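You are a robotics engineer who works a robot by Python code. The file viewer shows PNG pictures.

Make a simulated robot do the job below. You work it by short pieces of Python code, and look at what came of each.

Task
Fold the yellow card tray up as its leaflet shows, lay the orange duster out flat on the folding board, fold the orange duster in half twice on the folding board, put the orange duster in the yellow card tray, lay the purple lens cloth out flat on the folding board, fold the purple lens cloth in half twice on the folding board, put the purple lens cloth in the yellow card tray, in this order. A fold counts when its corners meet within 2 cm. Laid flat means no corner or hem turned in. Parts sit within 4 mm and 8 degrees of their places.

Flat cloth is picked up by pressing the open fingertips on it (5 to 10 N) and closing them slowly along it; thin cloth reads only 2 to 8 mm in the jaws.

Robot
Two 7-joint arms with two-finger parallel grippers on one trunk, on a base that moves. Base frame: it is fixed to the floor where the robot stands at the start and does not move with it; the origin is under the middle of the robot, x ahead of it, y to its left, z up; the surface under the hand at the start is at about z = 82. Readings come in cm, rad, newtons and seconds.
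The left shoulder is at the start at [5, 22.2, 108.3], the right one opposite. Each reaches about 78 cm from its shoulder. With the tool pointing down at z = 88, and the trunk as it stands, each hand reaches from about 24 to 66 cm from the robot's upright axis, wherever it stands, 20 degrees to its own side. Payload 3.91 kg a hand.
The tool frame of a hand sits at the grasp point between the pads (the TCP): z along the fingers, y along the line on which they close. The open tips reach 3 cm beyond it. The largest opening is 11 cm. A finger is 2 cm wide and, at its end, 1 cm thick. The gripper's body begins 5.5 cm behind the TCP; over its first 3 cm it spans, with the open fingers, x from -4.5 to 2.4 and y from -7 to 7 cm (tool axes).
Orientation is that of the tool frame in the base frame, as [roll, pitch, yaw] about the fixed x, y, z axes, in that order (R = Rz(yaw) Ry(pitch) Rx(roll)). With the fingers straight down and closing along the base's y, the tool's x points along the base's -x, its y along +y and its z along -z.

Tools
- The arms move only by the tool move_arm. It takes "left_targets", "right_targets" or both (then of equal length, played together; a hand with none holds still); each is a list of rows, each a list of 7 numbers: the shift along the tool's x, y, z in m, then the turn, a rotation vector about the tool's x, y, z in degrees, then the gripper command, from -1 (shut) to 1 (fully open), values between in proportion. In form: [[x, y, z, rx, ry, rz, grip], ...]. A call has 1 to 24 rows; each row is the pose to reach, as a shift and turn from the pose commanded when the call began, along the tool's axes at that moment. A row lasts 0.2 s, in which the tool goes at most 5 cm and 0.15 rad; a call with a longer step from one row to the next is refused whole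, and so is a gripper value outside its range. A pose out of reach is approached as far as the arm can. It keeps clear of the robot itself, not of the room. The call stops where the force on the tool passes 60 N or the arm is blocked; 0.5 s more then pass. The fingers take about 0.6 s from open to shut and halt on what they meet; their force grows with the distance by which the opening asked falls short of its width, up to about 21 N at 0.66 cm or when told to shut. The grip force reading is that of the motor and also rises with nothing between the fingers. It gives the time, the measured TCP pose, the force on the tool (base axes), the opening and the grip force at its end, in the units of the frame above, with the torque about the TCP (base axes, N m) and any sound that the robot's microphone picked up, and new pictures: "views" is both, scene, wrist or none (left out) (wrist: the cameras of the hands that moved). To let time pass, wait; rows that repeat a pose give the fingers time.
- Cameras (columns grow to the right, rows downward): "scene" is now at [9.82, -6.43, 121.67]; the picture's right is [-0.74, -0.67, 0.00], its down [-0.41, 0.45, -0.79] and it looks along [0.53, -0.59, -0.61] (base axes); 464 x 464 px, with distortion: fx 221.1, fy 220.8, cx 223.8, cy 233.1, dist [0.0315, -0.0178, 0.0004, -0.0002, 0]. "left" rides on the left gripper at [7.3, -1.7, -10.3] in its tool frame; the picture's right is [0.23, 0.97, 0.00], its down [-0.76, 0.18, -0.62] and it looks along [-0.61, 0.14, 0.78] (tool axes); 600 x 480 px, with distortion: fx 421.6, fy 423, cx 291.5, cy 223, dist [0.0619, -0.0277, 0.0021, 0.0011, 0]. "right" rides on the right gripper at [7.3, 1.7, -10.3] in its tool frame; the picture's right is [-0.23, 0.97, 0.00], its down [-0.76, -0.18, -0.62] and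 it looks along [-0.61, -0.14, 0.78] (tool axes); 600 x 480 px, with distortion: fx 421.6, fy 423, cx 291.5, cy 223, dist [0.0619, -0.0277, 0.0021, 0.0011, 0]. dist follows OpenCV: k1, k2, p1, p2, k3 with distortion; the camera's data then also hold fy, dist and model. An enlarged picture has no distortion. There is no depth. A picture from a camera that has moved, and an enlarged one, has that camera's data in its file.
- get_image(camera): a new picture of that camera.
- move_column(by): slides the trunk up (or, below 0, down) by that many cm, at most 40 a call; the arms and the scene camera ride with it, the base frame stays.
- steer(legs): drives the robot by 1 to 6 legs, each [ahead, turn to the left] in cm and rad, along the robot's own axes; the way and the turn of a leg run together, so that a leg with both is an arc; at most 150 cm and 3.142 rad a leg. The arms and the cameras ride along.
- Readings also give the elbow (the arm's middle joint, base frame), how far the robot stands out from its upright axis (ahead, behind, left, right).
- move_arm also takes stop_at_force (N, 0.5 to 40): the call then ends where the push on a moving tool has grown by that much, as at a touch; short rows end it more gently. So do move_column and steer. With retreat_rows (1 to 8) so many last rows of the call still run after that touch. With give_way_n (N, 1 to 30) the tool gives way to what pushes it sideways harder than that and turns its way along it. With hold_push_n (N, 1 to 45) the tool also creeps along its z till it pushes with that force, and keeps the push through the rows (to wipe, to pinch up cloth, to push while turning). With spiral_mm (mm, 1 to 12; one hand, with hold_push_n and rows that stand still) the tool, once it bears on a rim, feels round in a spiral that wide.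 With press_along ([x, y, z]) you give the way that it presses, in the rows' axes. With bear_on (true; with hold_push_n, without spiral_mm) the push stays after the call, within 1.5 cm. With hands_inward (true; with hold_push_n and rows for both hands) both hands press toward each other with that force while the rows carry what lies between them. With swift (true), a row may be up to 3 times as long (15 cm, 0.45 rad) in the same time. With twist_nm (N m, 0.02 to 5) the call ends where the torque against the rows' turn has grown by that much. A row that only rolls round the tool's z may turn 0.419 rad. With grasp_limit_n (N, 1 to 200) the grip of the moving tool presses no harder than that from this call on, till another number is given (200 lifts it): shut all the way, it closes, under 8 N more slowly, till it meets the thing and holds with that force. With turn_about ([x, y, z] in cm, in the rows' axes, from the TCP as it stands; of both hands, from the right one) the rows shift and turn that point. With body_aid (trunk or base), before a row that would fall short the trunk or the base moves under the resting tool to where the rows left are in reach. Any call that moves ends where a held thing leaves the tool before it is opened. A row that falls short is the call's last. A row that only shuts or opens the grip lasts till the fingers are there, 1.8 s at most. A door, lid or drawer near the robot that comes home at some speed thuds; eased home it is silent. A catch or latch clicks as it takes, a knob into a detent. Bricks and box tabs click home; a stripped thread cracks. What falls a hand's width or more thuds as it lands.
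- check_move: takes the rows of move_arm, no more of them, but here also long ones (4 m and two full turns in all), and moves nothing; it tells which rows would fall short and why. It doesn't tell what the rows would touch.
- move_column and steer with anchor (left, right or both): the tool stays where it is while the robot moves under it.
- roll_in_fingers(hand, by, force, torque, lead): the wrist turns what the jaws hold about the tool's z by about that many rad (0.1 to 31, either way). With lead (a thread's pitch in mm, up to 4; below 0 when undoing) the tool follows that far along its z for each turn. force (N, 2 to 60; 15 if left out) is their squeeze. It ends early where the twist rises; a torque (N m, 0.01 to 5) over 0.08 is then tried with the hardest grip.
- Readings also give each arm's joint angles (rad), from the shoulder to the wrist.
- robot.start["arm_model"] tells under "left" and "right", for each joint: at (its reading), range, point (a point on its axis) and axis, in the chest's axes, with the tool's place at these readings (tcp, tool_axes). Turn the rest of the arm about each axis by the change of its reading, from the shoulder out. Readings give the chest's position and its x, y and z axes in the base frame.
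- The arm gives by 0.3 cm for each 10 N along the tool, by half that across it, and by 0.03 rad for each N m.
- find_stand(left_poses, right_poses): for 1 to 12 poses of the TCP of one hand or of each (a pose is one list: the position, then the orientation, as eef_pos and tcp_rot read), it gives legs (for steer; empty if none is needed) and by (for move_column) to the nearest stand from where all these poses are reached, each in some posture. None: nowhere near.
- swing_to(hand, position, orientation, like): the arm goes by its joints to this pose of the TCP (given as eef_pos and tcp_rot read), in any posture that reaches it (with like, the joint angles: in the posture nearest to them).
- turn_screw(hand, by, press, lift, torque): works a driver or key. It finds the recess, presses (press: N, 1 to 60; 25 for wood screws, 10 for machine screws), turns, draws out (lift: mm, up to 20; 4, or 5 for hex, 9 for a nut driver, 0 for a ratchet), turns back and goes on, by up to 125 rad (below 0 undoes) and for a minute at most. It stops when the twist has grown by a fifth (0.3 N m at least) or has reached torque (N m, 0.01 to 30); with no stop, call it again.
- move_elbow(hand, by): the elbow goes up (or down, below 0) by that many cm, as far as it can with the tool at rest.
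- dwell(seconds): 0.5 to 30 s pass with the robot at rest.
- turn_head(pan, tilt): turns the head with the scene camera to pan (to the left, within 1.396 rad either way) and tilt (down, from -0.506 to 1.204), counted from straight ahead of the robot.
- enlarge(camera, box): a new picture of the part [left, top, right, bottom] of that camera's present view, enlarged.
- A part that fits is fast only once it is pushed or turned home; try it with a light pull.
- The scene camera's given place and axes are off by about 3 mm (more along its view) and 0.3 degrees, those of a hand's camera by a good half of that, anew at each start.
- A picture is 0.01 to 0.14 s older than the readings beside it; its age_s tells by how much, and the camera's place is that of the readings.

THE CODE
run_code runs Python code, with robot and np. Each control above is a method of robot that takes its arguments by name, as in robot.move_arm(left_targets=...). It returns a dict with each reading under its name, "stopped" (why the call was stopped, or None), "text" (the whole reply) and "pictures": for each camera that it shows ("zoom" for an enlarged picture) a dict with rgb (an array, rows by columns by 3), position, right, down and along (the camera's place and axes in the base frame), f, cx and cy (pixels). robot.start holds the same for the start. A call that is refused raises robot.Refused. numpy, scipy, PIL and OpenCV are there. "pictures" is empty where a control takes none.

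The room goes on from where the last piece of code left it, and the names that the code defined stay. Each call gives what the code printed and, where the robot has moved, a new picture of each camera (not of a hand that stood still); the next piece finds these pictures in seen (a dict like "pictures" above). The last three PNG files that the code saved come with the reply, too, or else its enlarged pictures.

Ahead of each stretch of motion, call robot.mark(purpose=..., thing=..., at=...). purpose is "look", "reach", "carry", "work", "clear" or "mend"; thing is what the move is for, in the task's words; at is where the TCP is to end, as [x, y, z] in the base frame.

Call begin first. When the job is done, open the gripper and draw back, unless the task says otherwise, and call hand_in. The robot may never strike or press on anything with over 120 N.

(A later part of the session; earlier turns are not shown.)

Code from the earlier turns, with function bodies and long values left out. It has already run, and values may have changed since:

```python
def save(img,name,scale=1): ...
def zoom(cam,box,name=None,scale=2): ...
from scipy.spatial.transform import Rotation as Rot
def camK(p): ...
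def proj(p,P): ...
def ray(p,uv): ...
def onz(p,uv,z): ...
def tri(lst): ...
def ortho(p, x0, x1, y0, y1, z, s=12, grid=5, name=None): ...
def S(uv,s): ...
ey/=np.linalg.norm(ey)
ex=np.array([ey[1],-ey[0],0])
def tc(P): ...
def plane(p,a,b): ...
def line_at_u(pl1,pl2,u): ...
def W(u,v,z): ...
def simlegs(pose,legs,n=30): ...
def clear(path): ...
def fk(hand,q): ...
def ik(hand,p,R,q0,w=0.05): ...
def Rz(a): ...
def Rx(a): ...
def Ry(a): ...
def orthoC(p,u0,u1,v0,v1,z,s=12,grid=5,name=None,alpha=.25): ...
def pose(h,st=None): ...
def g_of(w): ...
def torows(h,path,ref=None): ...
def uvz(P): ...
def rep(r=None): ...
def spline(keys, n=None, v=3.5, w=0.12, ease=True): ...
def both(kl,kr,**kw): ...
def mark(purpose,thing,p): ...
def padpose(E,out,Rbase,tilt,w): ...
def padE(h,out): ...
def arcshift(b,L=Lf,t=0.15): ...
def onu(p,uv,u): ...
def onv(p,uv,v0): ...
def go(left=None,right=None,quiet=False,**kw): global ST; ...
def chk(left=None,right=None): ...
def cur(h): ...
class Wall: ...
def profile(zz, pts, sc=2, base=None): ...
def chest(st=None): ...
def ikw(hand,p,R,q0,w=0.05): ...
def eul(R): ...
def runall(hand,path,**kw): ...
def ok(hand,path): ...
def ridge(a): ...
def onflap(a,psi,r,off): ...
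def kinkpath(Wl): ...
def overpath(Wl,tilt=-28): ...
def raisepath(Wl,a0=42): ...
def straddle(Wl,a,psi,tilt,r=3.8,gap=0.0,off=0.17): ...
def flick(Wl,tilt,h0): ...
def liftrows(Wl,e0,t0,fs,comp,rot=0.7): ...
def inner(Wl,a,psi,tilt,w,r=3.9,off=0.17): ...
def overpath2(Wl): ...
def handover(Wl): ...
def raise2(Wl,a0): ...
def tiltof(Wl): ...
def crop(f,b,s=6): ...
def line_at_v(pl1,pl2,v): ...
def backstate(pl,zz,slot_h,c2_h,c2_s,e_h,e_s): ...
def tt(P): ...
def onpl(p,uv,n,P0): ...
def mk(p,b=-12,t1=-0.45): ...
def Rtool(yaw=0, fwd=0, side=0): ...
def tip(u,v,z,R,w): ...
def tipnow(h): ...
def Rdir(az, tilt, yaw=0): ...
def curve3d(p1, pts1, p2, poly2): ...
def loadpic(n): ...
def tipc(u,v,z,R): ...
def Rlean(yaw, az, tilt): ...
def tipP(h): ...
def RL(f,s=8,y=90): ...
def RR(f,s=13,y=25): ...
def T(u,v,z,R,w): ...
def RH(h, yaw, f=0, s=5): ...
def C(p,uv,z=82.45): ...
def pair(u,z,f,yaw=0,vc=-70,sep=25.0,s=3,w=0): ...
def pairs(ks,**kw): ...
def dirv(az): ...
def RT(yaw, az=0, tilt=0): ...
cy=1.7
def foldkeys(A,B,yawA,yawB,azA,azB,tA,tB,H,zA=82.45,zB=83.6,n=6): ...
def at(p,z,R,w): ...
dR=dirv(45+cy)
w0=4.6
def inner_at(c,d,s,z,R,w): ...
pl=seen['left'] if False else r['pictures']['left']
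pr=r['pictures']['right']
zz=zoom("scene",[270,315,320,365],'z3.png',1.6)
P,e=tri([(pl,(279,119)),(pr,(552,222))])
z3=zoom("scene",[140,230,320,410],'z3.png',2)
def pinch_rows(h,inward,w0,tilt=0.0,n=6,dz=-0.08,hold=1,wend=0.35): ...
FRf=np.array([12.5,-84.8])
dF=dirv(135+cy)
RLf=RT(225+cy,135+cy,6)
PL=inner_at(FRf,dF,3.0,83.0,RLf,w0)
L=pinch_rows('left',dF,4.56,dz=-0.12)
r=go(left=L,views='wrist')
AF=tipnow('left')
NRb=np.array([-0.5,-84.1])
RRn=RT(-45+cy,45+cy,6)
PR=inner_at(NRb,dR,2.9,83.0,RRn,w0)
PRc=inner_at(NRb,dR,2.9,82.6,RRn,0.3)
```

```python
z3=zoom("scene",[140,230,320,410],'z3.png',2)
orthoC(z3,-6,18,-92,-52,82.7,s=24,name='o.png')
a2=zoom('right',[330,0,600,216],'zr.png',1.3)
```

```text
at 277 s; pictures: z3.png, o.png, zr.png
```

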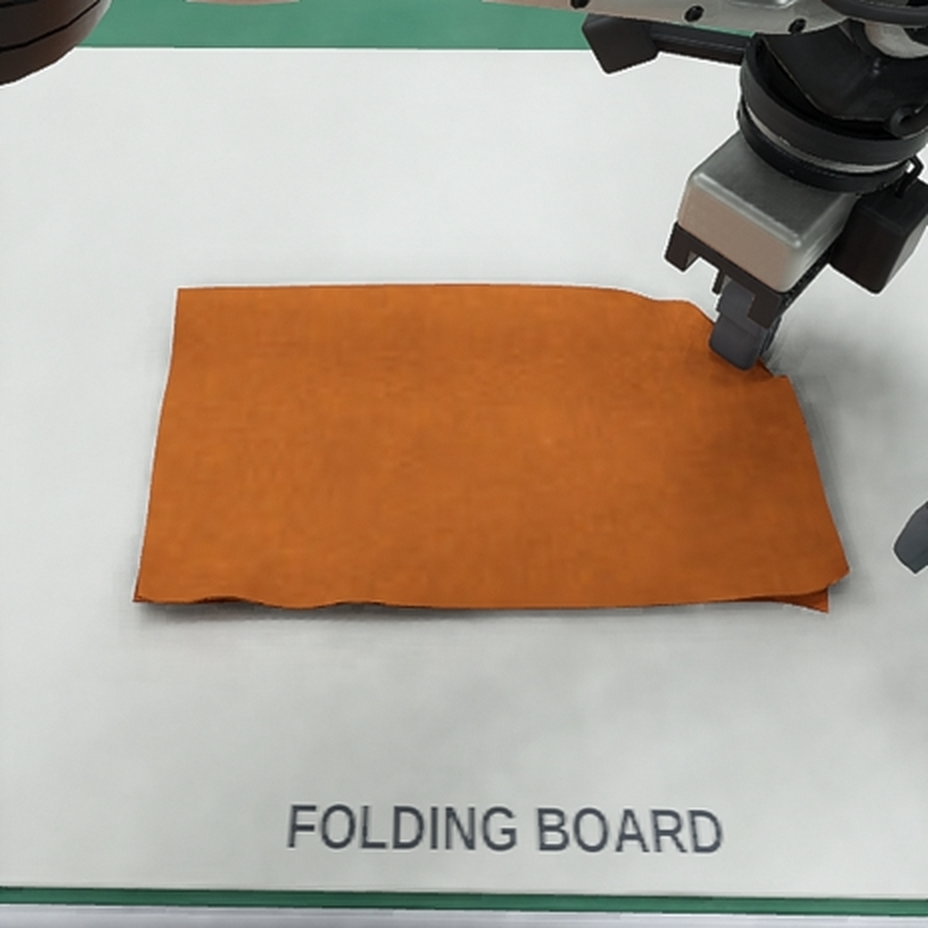

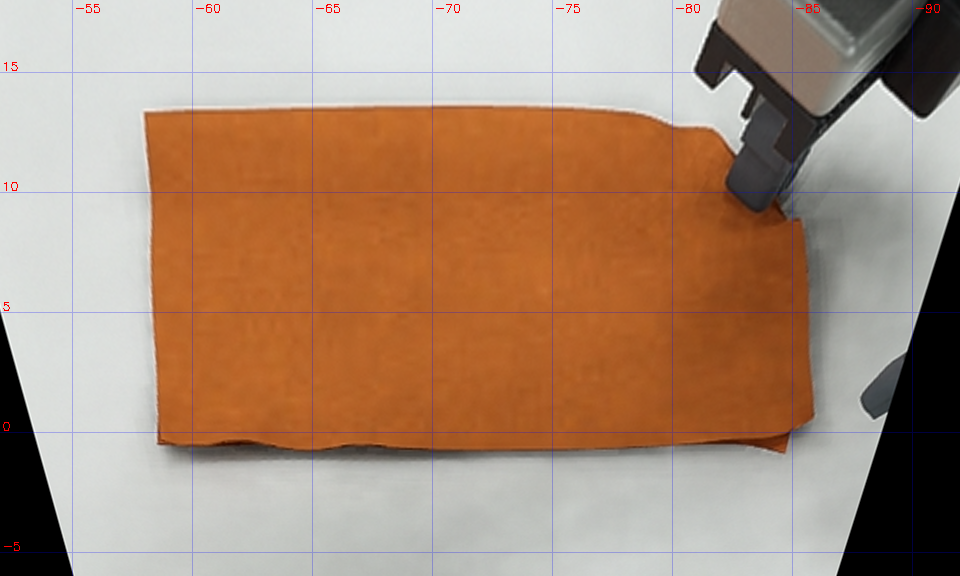

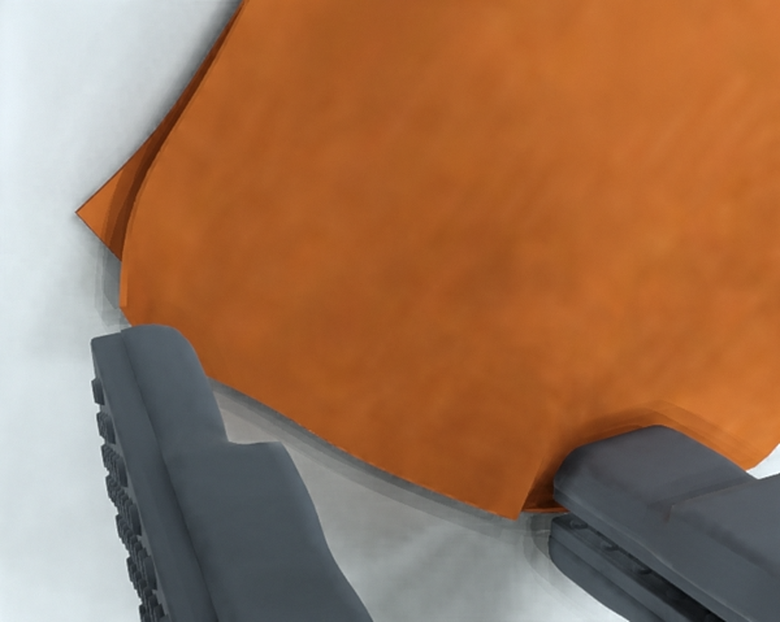

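```python
b_=C(a2,(76/1.3,212/1.3)); P,e=tri([(a2,(121/1.3,306/1.3)),(z3,(848/2,572/2))]); t_=uvz(P); print(b_,C(z3,(827/2,612/2)),t_,C(a2,(121/1.3,306/1.3),83.7))
print('NL',C(z3,(133/2,602/2)),'FLf',C(z3,(177/2,289/2),84.3))
NRm=np.array([-0.5,-84.55])
PR=inner_at(NRm,dR,2.9,83.0,RRn,w0); PRc=inner_at(NRm,dR,2.9,82.6,RRn,0.3)
LL=T(AF[0]+0.3,AF[1],83.3,RT(212+cy,195,29),0)
c=chk([LL,LL,LL],[cur('right'),PR,PRc])
# own clearance check between the two hands (boxes in tool axes)
def handpts(p,R):
    pts=[]
    for (x0,x1,y0,y1,z0,z1) in [(-2.4,2.4,-7,7,-12.5,-5.5),(-4.5,-2.4,-2.8,2.8,-12.5,-6),(-1,1,-1.5,1.5,-5.5,3),(-4.5,4.5,-4.5,4.5,-24,-12.5),(5,9.6,-4,4,-12.6,-8)]:
        g=np.array(np.meshgrid(np.linspace(x0,x1,6),np.linspace(y0,y1,12),np.linspace(z0,z1,8))).reshape(3,-1).T
        pts.append(g)
    return p+np.vstack(pts)@R.T
from scipy.spatial import cKDTree
def gap(l,r): return cKDTree(handpts(l[0],l[1])).query(handpts(r[0],r[1]))[0].min()
print(gap(LL,PR),gap(LL,PRc))
```

```text
[ -0.64 -84.29  82.45] [ -0.81 -84.79  82.45] [ -0.23 -85.08  85.  ] [  0.4  -85.08  83.7 ]
NL [ -0.48 -58.55  82.45] FLf [ 12.18 -58.43  84.3 ]
every row is in reach
4.625827281192489 3.247870420591649
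at 277 s; pictures: scene
```

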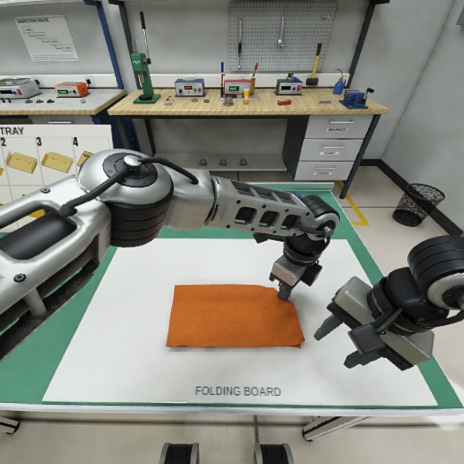

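```python
NRm=np.array([-0.3,-84.6])
HR=inner_at(NRm,dR,2.9,85.6,RRn,w0)
LL=T(AF[0],AF[1],83.2,RT(214+cy,195,27),0)
L,Rr=both([cur('left'),LL],[cur('right'),HR],w=0.1)
print(len(L),min(gap(l,r_) for l,r_ in zip(L,Rr)),gap(LL,PRc)); c=chk(L,Rr)
if 'every row' in c['text']:
    mark('reach','orange duster',PR[0])
    r=go(left=L,right=Rr,views='both')
    z3=zoom("scene",[140,230,320,410],'z3.png',2)
```

```text
7 2.910847634118931 2.4929869398592133
every row is in reach
t 279.0 stopped None
  left uvz [ 11.68 -82.61  85.62] rot [ -36.1    2.1 -140.4] F [0.9 0.2 3.4] T [ 0.02  0.03 -0.01] open 0.26 gf 11.1
  right uvz [-5.000e-02 -8.428e+01  8.842e+01] rot [  6.1  -2.3 -43.3] F [0.6 0.  0. ] T [-0.01  0.02 -0.03] open 4.56 gf 0.1
   ["left joints allow a turn about the tool's z of: [4.538, -1.571]", "right joints allow a turn about the tool's z of: [3.84, -2.443]"]
at 279 s; pictures: scene, right, left, z3.png
```

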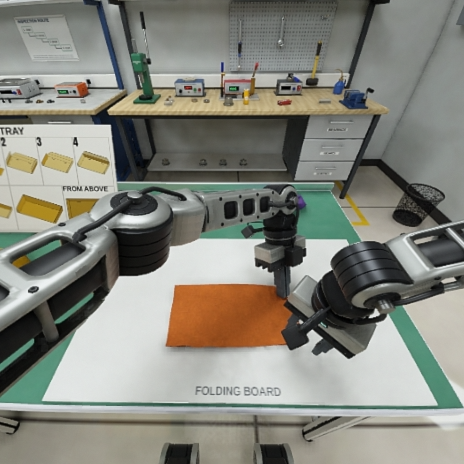

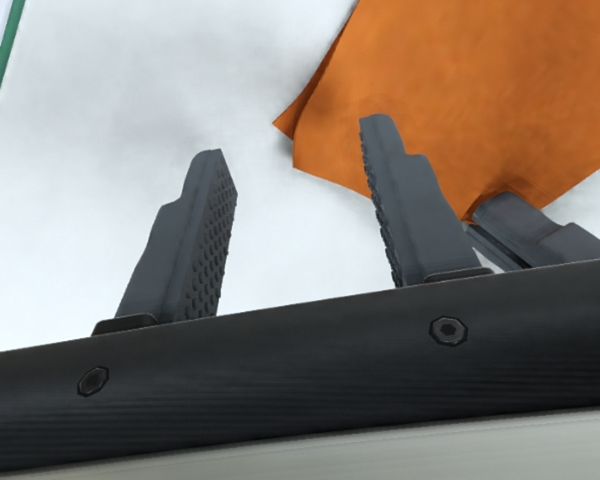

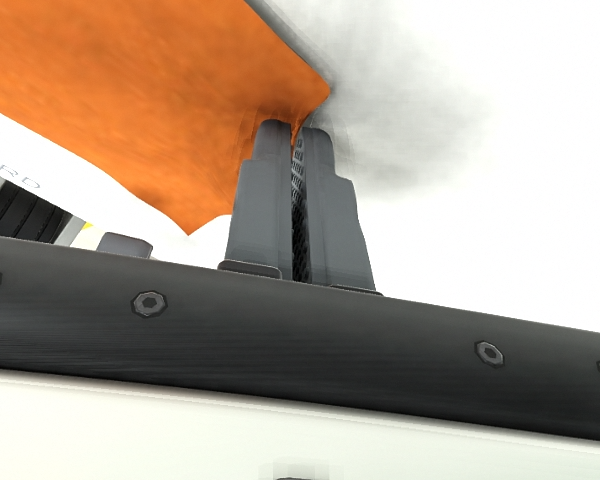

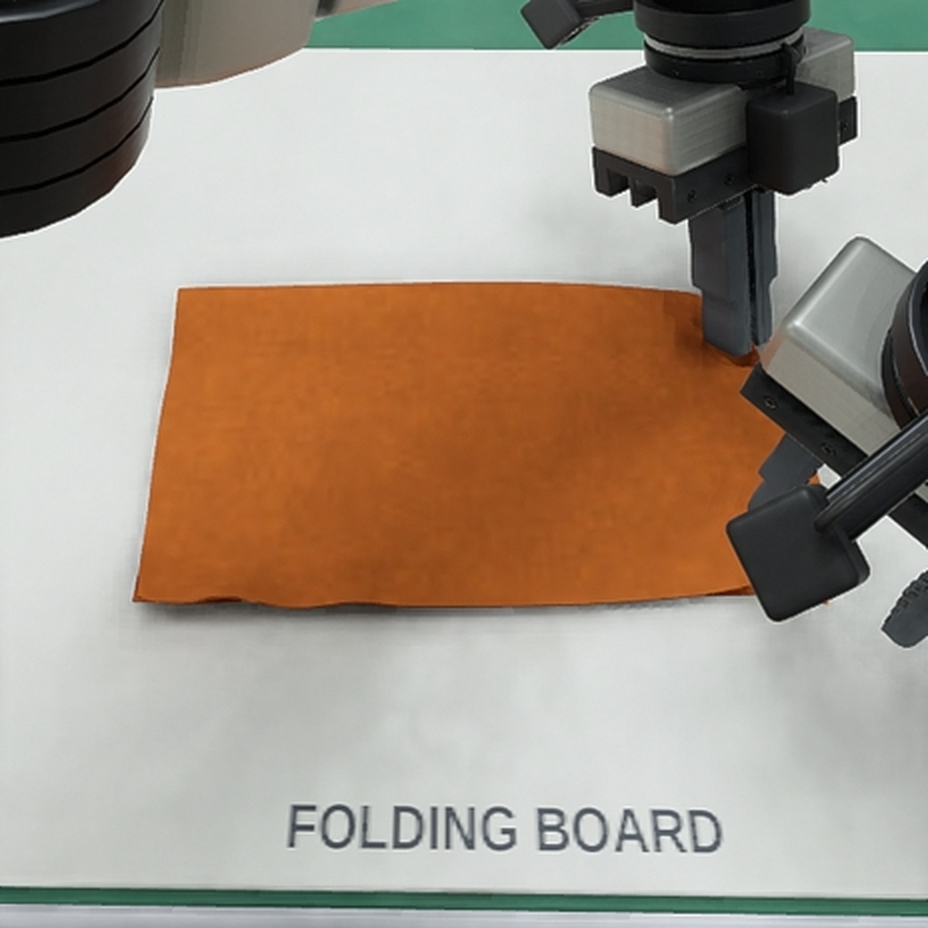

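```python
pr=seen['right'];pl=seen['left']
b_=C(pr,(273,123)); P,e=tri([(pr,(294,167)),(pl,(189,234))]); t_=uvz(P); print(b_,t_,e)
NRm=(b_[:2]+t_[:2])/2
s_b=(b_[:2]-NRm)@dR; print(NRm,s_b)
PR=inner_at(NRm,dR,2.7,83.0,RRn,w0)
Rr=spline([cur('right'),PR],v=1.5)
r=go(right=Rr,quiet=True)
r=go(right=[Rr[-1]]*3,hold_push_n=6,views='wrist'); print(tipnow('right'))
save(r['pictures']['right']['rgb'],'p0.png')
```

```text
[ -0.45 -84.47  82.45] [  0.88 -85.08  83.7 ] [np.float64(0.15588531065342742), np.float64(0.1558853106534065)]
[  0.215 -84.775] -0.23409851361125109
t 281.2 stopped None
  left uvz [ 11.65 -82.6   85.62] rot [ -36.     2.  -140.5] F [0.1 0.7 3.7] T [ 0.   -0.02  0.05] open 0.26 gf 10.8
  right uvz [ 7.000e-02 -8.448e+01  8.568e+01] rot [  5.7  -2.1 -43.4] F [-1.3  0.2  8.5] T [-0.23  0.19  0.  ] open 4.55 gf 0.2
   ["right joints allow a turn about the tool's z of: [4.014, -2.443]"]
[  0.28 -84.25  82.7 ]
at 281 s; pictures: scene, right, p0.png
```

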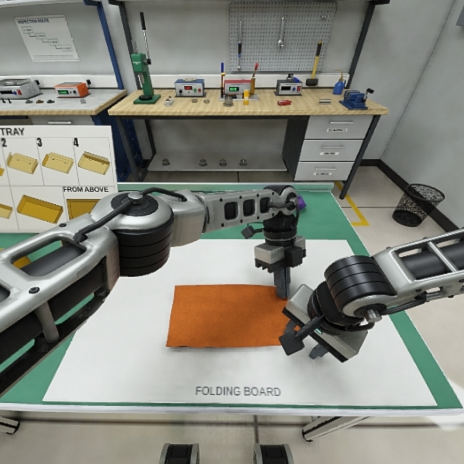

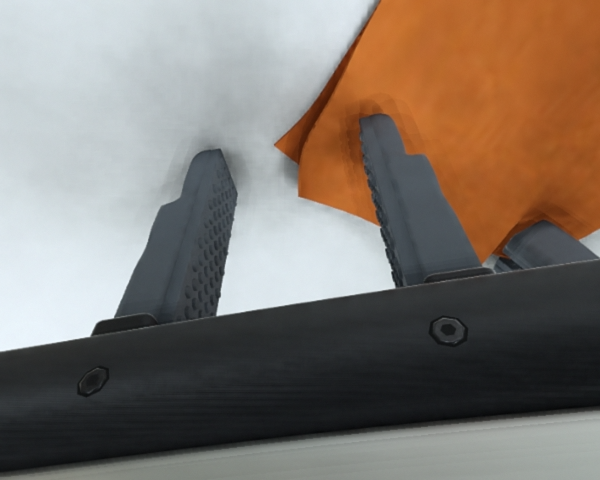

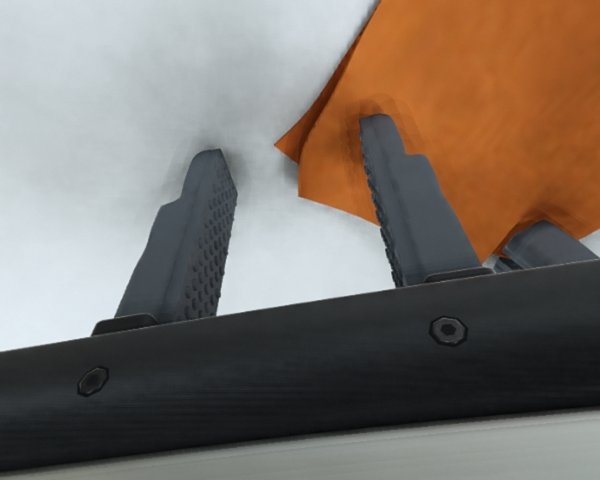

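```python
Rr=pinch_rows('right',dR,4.55,dz=-0.12)
r=go(right=Rr,views='wrist'); AN=tipnow('right');print(AN)
a2=zoom('right',[180,30,420,222],'zr.png',1.3)
z3=zoom("scene",[140,230,320,410],'z3.png',2)
a1=zoom('left',[60,100,300,292],'zl.png',1.3)
```

```text
t 282.8 stopped None
  left uvz [ 11.67 -82.6   85.62] rot [ -36.1    2.2 -140.5] F [-0.1  0.1  2.9] T [0.03 0.02 0.01] open 0.26 gf 10.8
  right uvz [  1.47 -83.02  85.62] rot [  6.   -2.1 -43.4] F [-0.1 -0.2  3.4] T [0.02 0.01 0.01] open 0.2 gf 7.8
   ["right joints allow a turn about the tool's z of: [4.014, -2.443]"]
[  1.68 -82.77  82.64]
at 283 s; pictures: scene, right, zr.png, z3.png, zl.png
```

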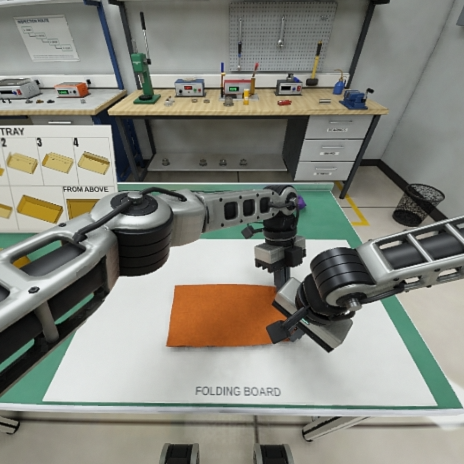

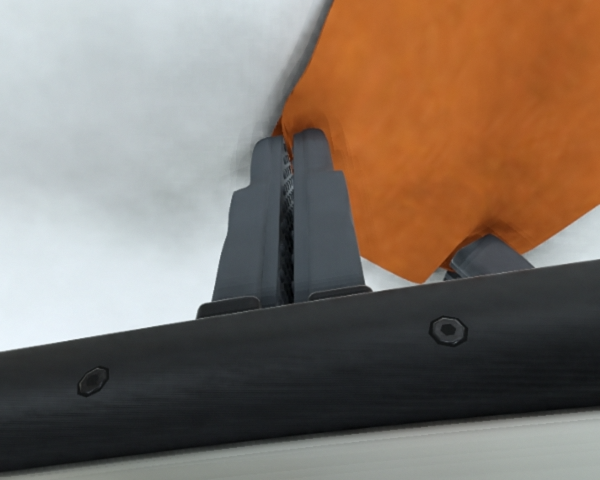

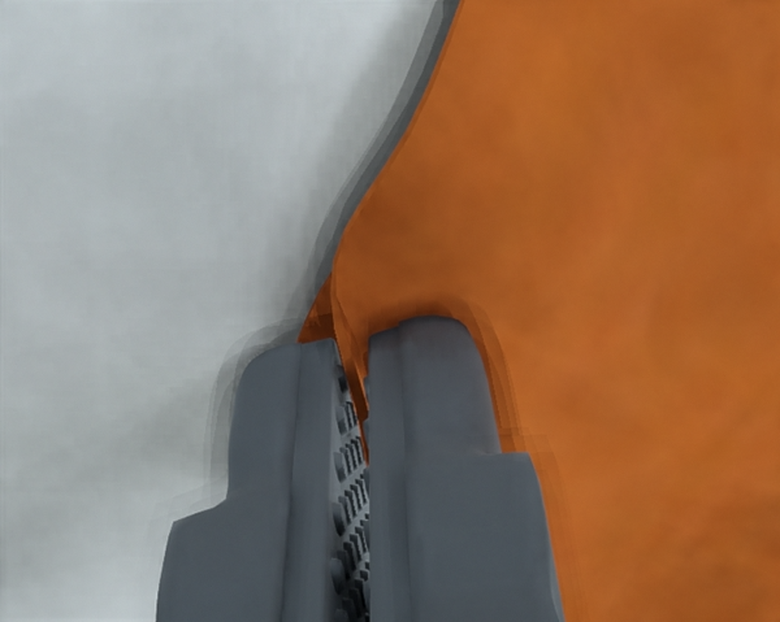

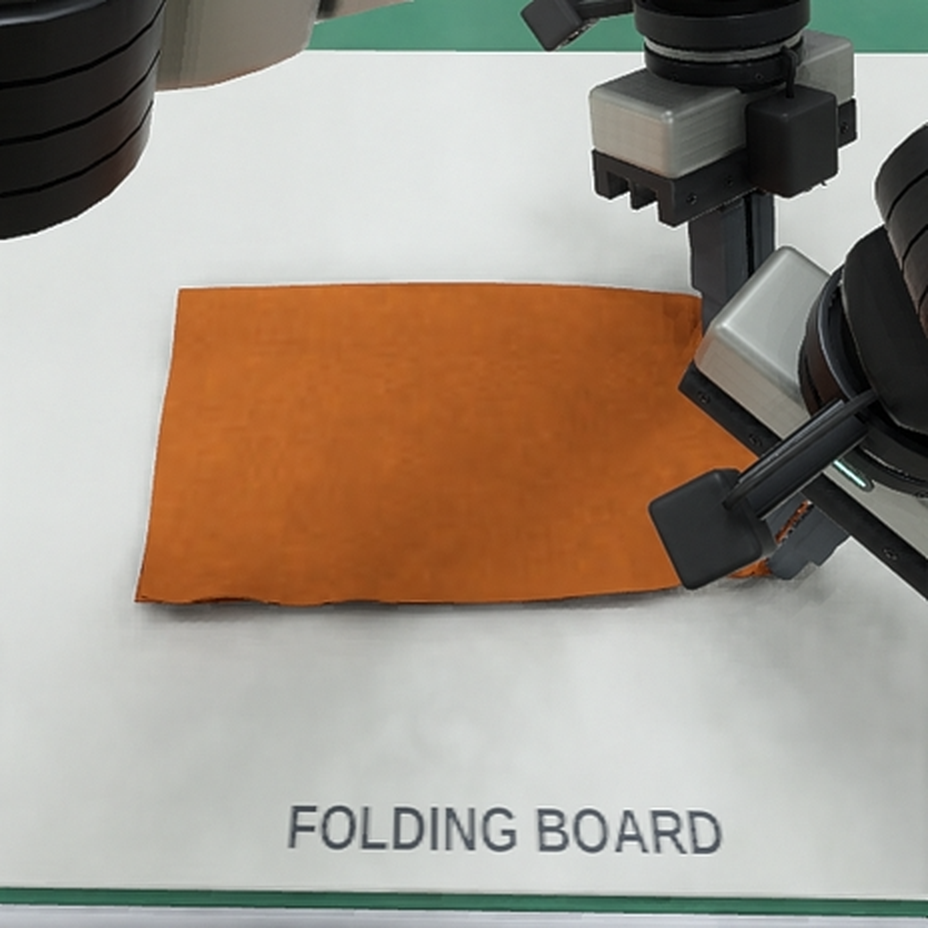

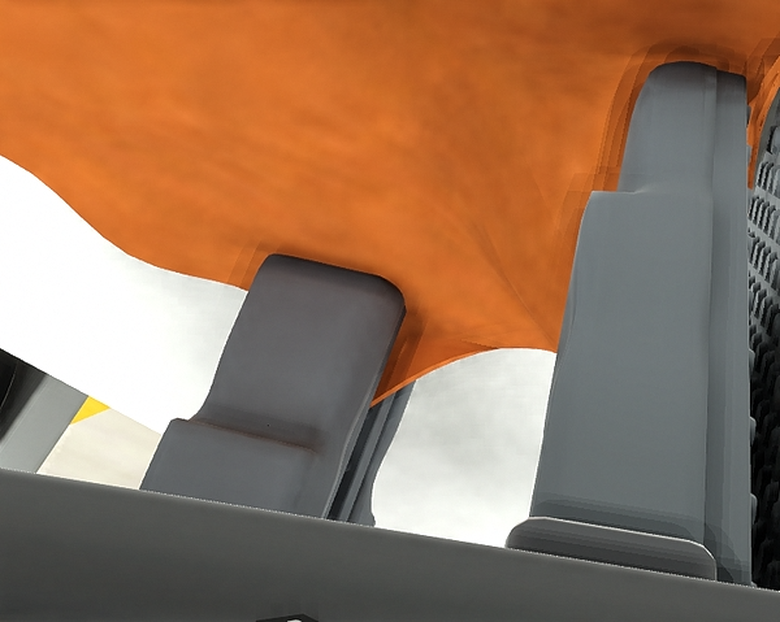

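```python
a2=zoom('right',[240,95,340,175],'zr0.png',1.3)
zz=zoom("scene",[272,318,312,358],'z30.png',1.6)
```

```text
at 283 s; pictures: zr0.png, z30.png
```

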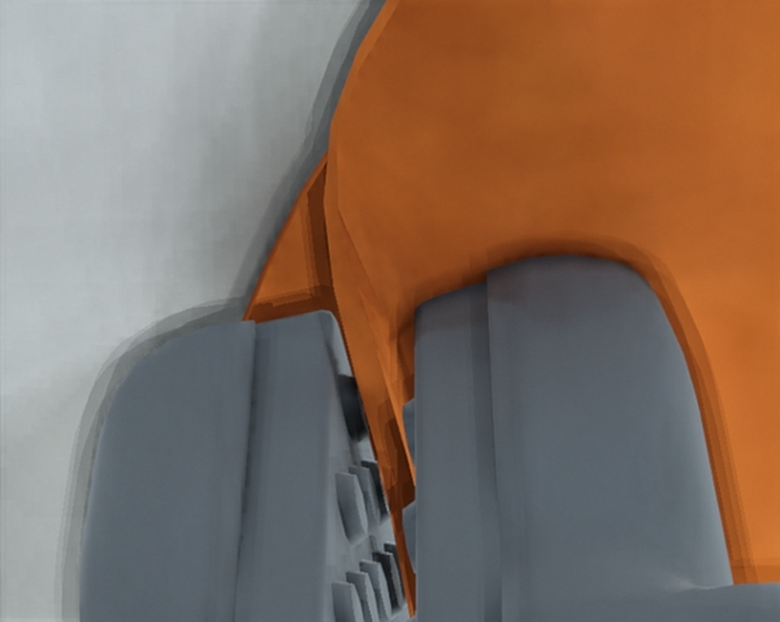

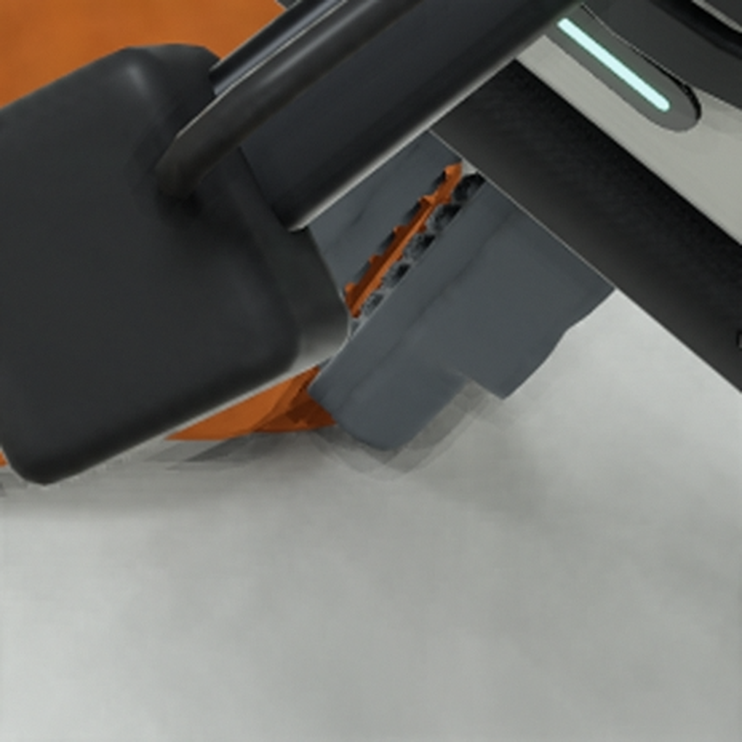

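```python
AF=tipnow('left');AN=tipnow('right')
L,Rr=both([cur('left'),T(AF[0]+0.2,AF[1]+0.6,85.4,RT(210+cy,195,27),0)],[cur('right'),T(AN[0]-0.2,AN[1]+0.6,85.4,RT(-41+cy,45,5),0)],v=1.5)
mark('work','orange duster',Rr[-1][0])
r=go(left=L,right=Rr,views='both')
a2=zoom('right',[180,30,420,222],'zr.png',1.3)
zz=zoom("scene",[250,300,320,370],'z30.png',1.6)
```

```text
t 284.0 stopped None
  left uvz [ 11.85 -82.13  87.77] rot [ -36.4    1.2 -144.6] F [ 1.1  0.1 -0.2] T [ 0.03 -0.02  0.03] open 0.26 gf 10.5
  right uvz [  1.37 -82.35  88.16] rot [  4.8  -2.1 -39.3] F [-0.2 -0.4  0.6] T [-0.01  0.01  0.03] open 0.22 gf 7.2
   ["left joints allow a turn about the tool's z of: [4.538, -1.571]", "right joints allow a turn about the tool's z of: [4.014, -2.269]"]
at 284 s; pictures: scene, right, left, zr.png, z30.png
```

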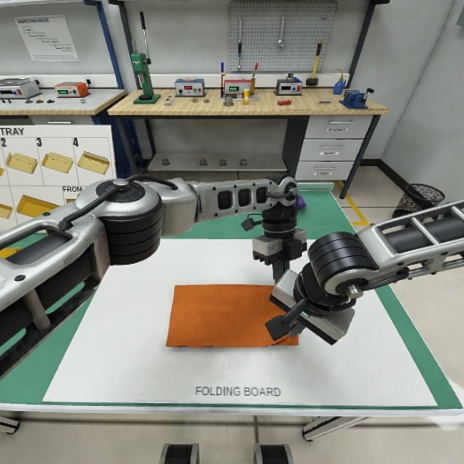

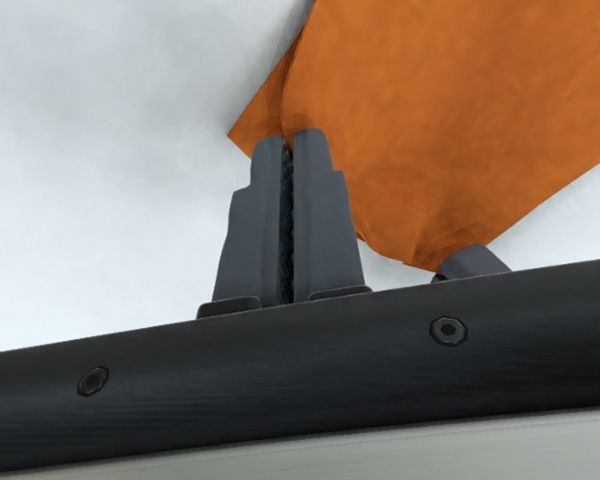

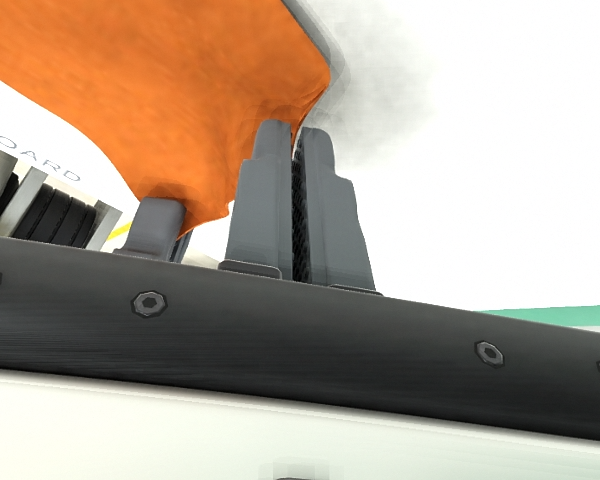

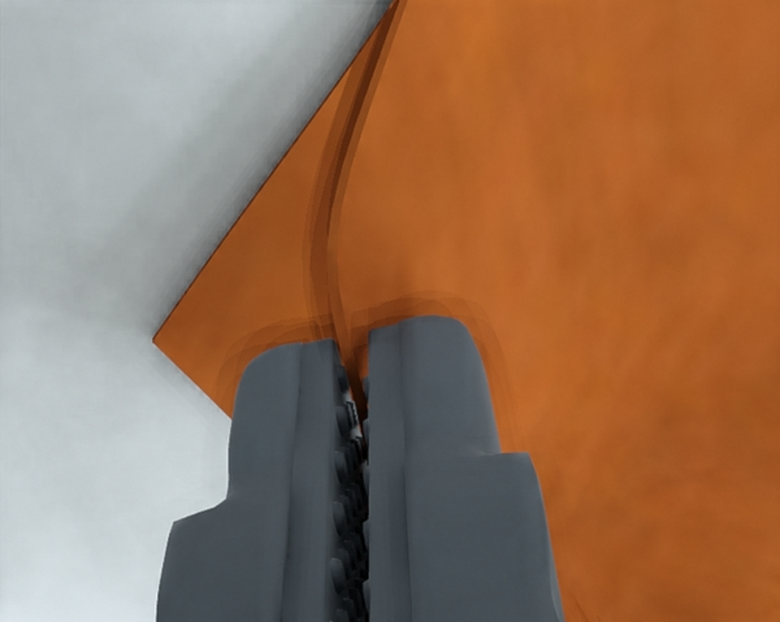

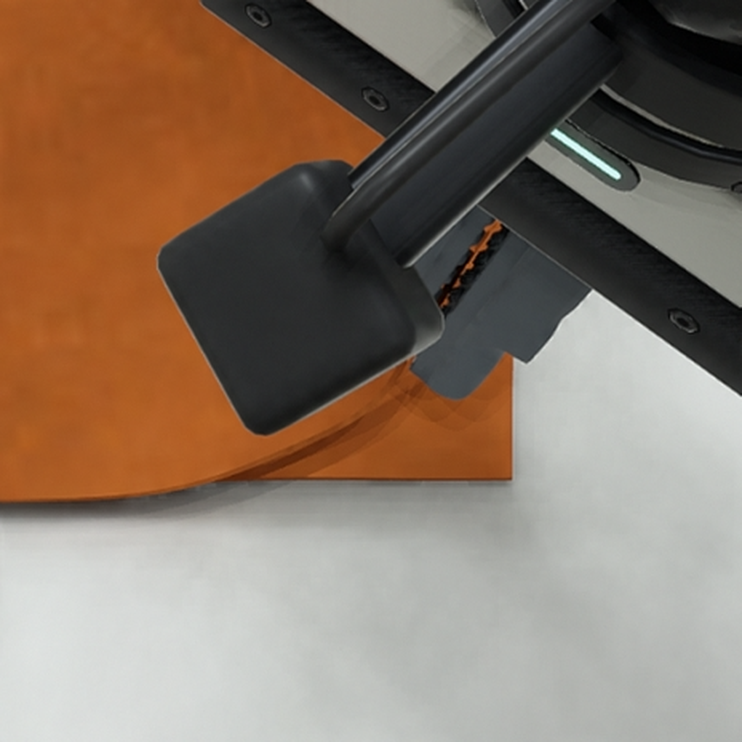

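```python
pr=seen['right']
b_=C(pr,(227,135)); print(b_,C(zz,(511/1.6,480/1.6)),tipnow('left'),tipnow('right'))
NRb=b_[:2]; lat=dirv(135+cy)   # toward the camera side
p1=NRb+dR*2.5+lat*0.6
R6=RT(-45+cy,45+cy,7)
k1=T(p1[0],p1[1],83.5,RT(-45+cy,45+cy,10),0)
k2=inner_at(NRb+lat*0.6,dR,2.7,83.6,RT(-45+cy,45+cy,8),2.2)
k3=inner_at(NRb+lat*0.3,dR,3.0,83.8,R6,4.6)
k4=inner_at(NRb,dR,3.2,83.5,R6,4.6)
LL=T(AF[0]-0.7,AF[1],84.2,RT(214+cy,195,27),0)
L,Rr=both([cur('left'),LL],[cur('right'),k1],v=1.2)
Rr=Rr+[k2,k3,k4];L=L+[LL]*3
print(min(gap(l,r_) for l,r_ in zip(L,Rr))); c=chk(L,Rr)
if 'every row' in c['text']:
    mark('mend','orange duster',k4[0])
    r=go(left=L,right=Rr,views='both')
    a2=zoom('right',[180,60,420,252],'zr.png',1.3)
```

```text
[ -0.12 -84.    82.45] [ -0.17 -84.5   82.45] [ 10.51 -82.46  85.1 ] [  1.55 -82.16  85.17]
2.186486292254563
every row is in reach
t 285.8 stopped None
  left uvz [ 10.96 -82.66  86.5 ] rot [ -36.     2.  -140.8] F [0.2 0.4 0.6] T [0.06 0.01 0.  ] open 0.26 gf 10.7
  right uvz [  0.35 -83.69  86.16] rot [  6.9  -2.5 -43.2] F [0.8 0.1 0.1] T [-0.02 -0.01 -0.03] open 4.62 gf 0.1
   ["left joints allow a turn about the tool's z of: [4.538, -1.396]", "right joints allow a turn about the tool's z of: [4.014, -2.443]"]
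at 286 s; pictures: scene, right, left, zr.png
```

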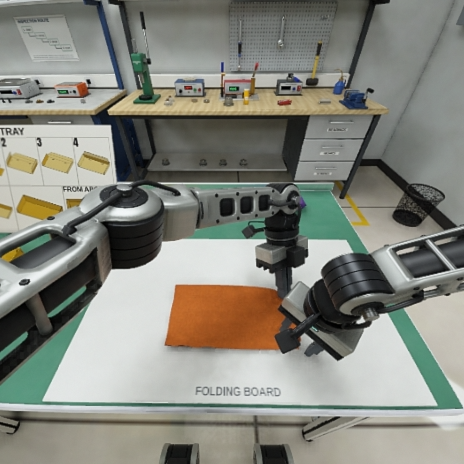

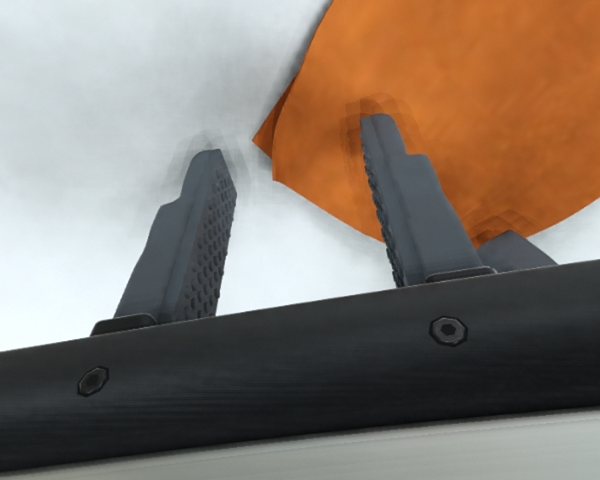

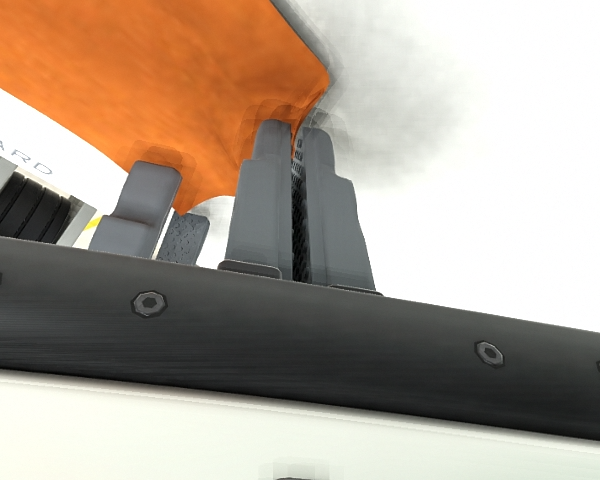

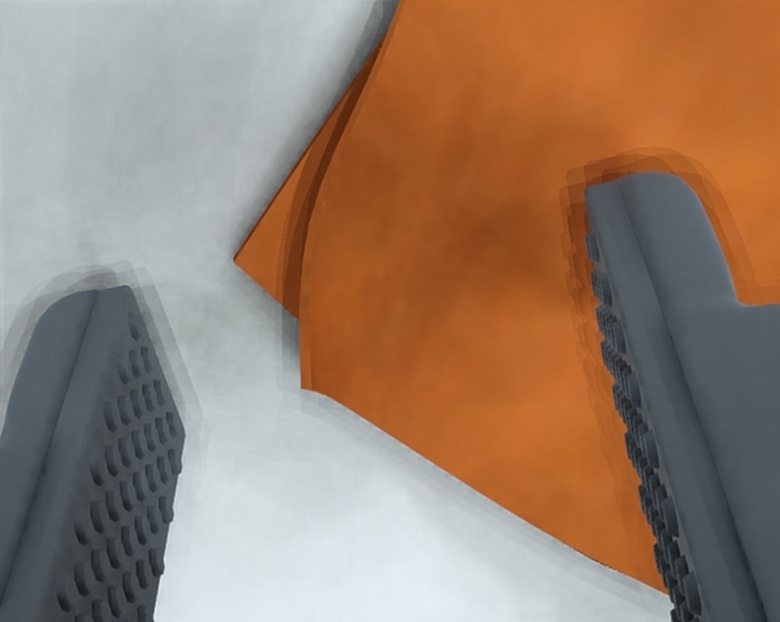

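```python
pr=seen['right'];pl=seen['left']
b_=C(pr,(252,140)); P,e=tri([(pr,(273,180)),(pl,(183,215))]); t_=uvz(P); print(b_,t_,e)
c0=tipnow('right')[:2]
print('s,lat of bottom',(b_[:2]-c0)@dR,(b_[:2]-c0)@lat,'top',(t_[:2]-c0)@dR,(t_[:2]-c0)@lat, tipnow('right'))
```

```text
[ -0.72 -83.96  82.45] [  0.2  -84.11  83.96] [np.float64(0.19205140944289284), np.float64(0.19205140944287233)]
s,lat of bottom -1.3055552425756003 0.5834599459974625 top -0.7837682715309999 -0.18896374398628127 [  0.6  -83.41  83.18]
at 286 s; pictures: none, as the robot has not moved
```

```python
def pinch2(h,inward,w0,hstack=0.36,tmax=16,ws=None,dz=-0.08,hold=1,shift=0.0):
    p,R=pose(h)[:2]
    d=inward[0]*ex+inward[1]*ey; d=np.array([d[0],d[1],0.]); d/=np.linalg.norm(d)
    sg=np.sign(R[:,1]@d); t0=np.degrees(np.arcsin(R[:,2]@d))
    Pin=p+R@np.array([0,sg*w0/2,3.0]); zh=(p+R@np.array([0,-sg*(w0/2+0.55),3.0]))[2]+dz
    ax=np.cross(np.array([0,0,-1.]),d); rows=[]
    for i,w in enumerate(ws):
        th=np.clip(np.degrees(np.arcsin(min(1,hstack/(w+0.55)))),t0,tmax)
        R2=Rot.from_rotvec(ax*np.radians(th-t0)).as_matrix()@R
        q=Pin-R2@np.array([0,sg*w/2,3.0])+d*shift*(i+1)/len(ws)
        q[2]=zh-(R2@np.array([0,-sg*(w/2+0.55),3.0]))[2]
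        rows.append((q,R2,g_of(w) if i<len(ws)-1 else -1.0))
    return rows+[rows[-1]]*hold
NRb=b_[:2]
PR=inner_at(NRb-lat*0.12,dR,3.25,83.15,R6,4.6)
r=go(right=[PR],quiet=True)
r=go(right=[PR]*3,hold_push_n=6); print(tipnow('right'))
Rr=pinch2('right',dR,4.6,ws=[3.8,3.1,2.5,1.9,1.4,0.9,0.4])
print([round(x[0][2],2) for x in Rr])
c=chk(None,Rr)
if 'every row' in c['text']:
    r=go(right=Rr,views='wrist'); AN=tipnow('right');print(AN)
    a2=zoom('right',[240,95,340,175],'zr0.png',1.3)
    zz=zoom("scene",[262,310,312,360],'z30.png',1.6)
```

```text
t 287.3 stopped None
  left uvz [ 10.91 -82.67  86.51] rot [ -36.     2.  -140.8] F [-1.   0.8  1.4] T [-0.03  0.    0.02] open 0.26 gf 11.1
  right uvz [ -0.19 -83.62  85.62] rot [  6.7  -2.4 -43.1] F [-1.1 -0.9  6.2] T [-0.15  0.15 -0.04] open 4.6 gf 0.0
   ["right joints allow a turn about the tool's z of: [4.014, -2.443]"]
[ 5.000e-02 -8.335e+01  8.264e+01]
[np.float64(85.49), np.float64(85.45), np.float64(85.41), np.float64(85.4), np.float64(85.4), np.float64(85.37), np.float64(85.31), np.float64(85.31)]
every row is in reach
t 289.0 stopped None
  left uvz [ 10.91 -82.66  86.53] rot [ -36.     2.  -140.8] F [-1.2  0.7  0.7] T [0.   0.   0.01] open 0.26 gf 10.9
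  right uvz [  0.74 -82.65  85.52] rot [ 14.6  -6.1 -42.9] F [-5.2 -7.4 10.9] T [-0.24  0.21  0.02] open 0.39 gf 2.7
   ["right joints allow a turn about the tool's z of: [4.887, -2.618]"]
[  1.3  -82.08  82.63]
at 289 s; pictures: scene, right, zr0.png, z30.png
```

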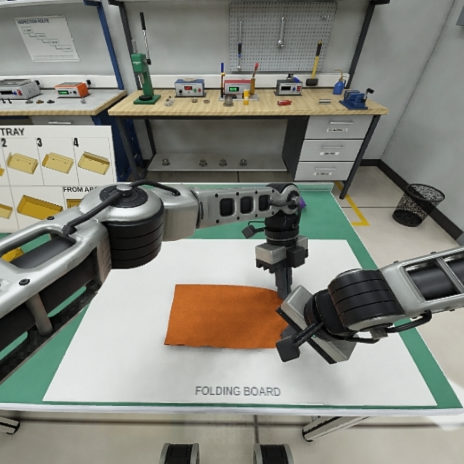

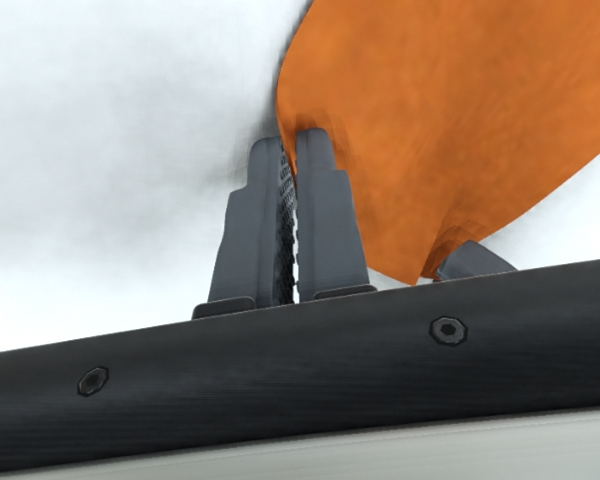

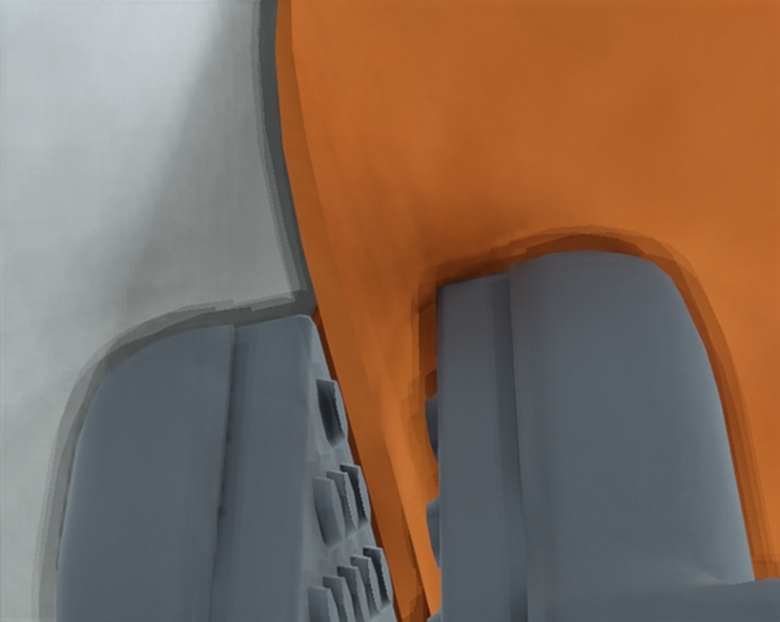

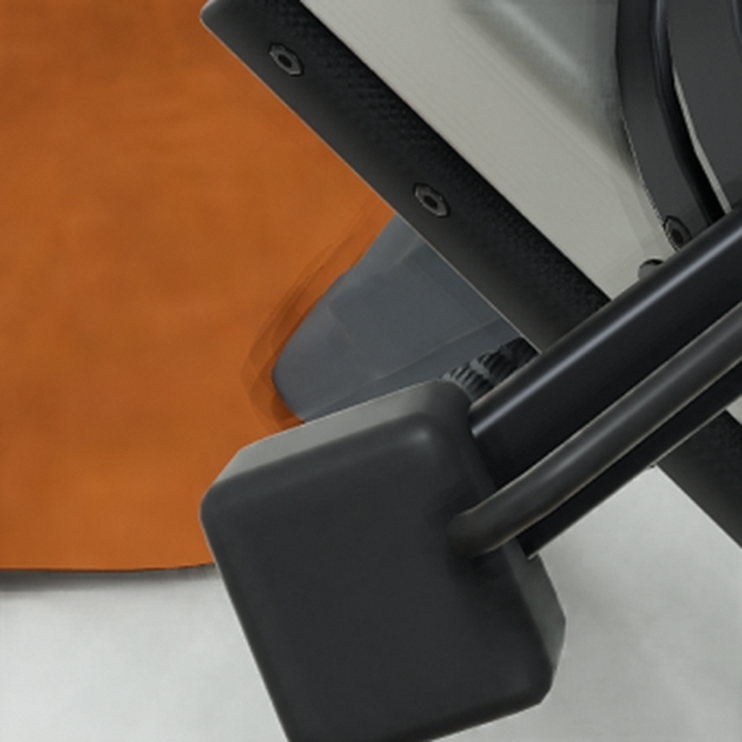

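```python
AF=tipnow('left');AN=tipnow('right')
L,Rr=both([cur('left'),T(AF[0]+0.8,AF[1]+0.8,86.0,RT(208+cy,195,26),0)],[cur('right'),T(AN[0]-0.1,AN[1]+0.4,86.0,RT(-40+cy,45,8),0)],v=1.5)
print(min(gap(l,r_) for l,r_ in zip(L,Rr)))
mark('work','orange duster',Rr[-1][0])
r=go(left=L,right=Rr,views='both')
a2=zoom('right',[180,30,420,222],'zr.png',1.3)
z3=zoom("scene",[140,230,320,410],'z3.png',2)
```

```text
2.9704610122012722
t 290.5 stopped None
  left uvz [ 11.76 -81.79  88.33] rot [ -35.3    0.2 -146.9] F [ 0.2 -0.4  0. ] T [-0.05 -0.    0.02] open 0.26 gf 10.9
  right uvz [  0.99 -81.97  88.94] rot [  7.5  -3.7 -38.2] F [ 0.1 -1.   0.6] T [ 0.05  0.   -0.01] open 0.19 gf 21.2
   ["left joints allow a turn about the tool's z of: [4.538, -1.571]", "right joints allow a turn about the tool's z of: [4.014, -2.443]"]
at 290 s; pictures: scene, right, left, zr.png, z3.png
```

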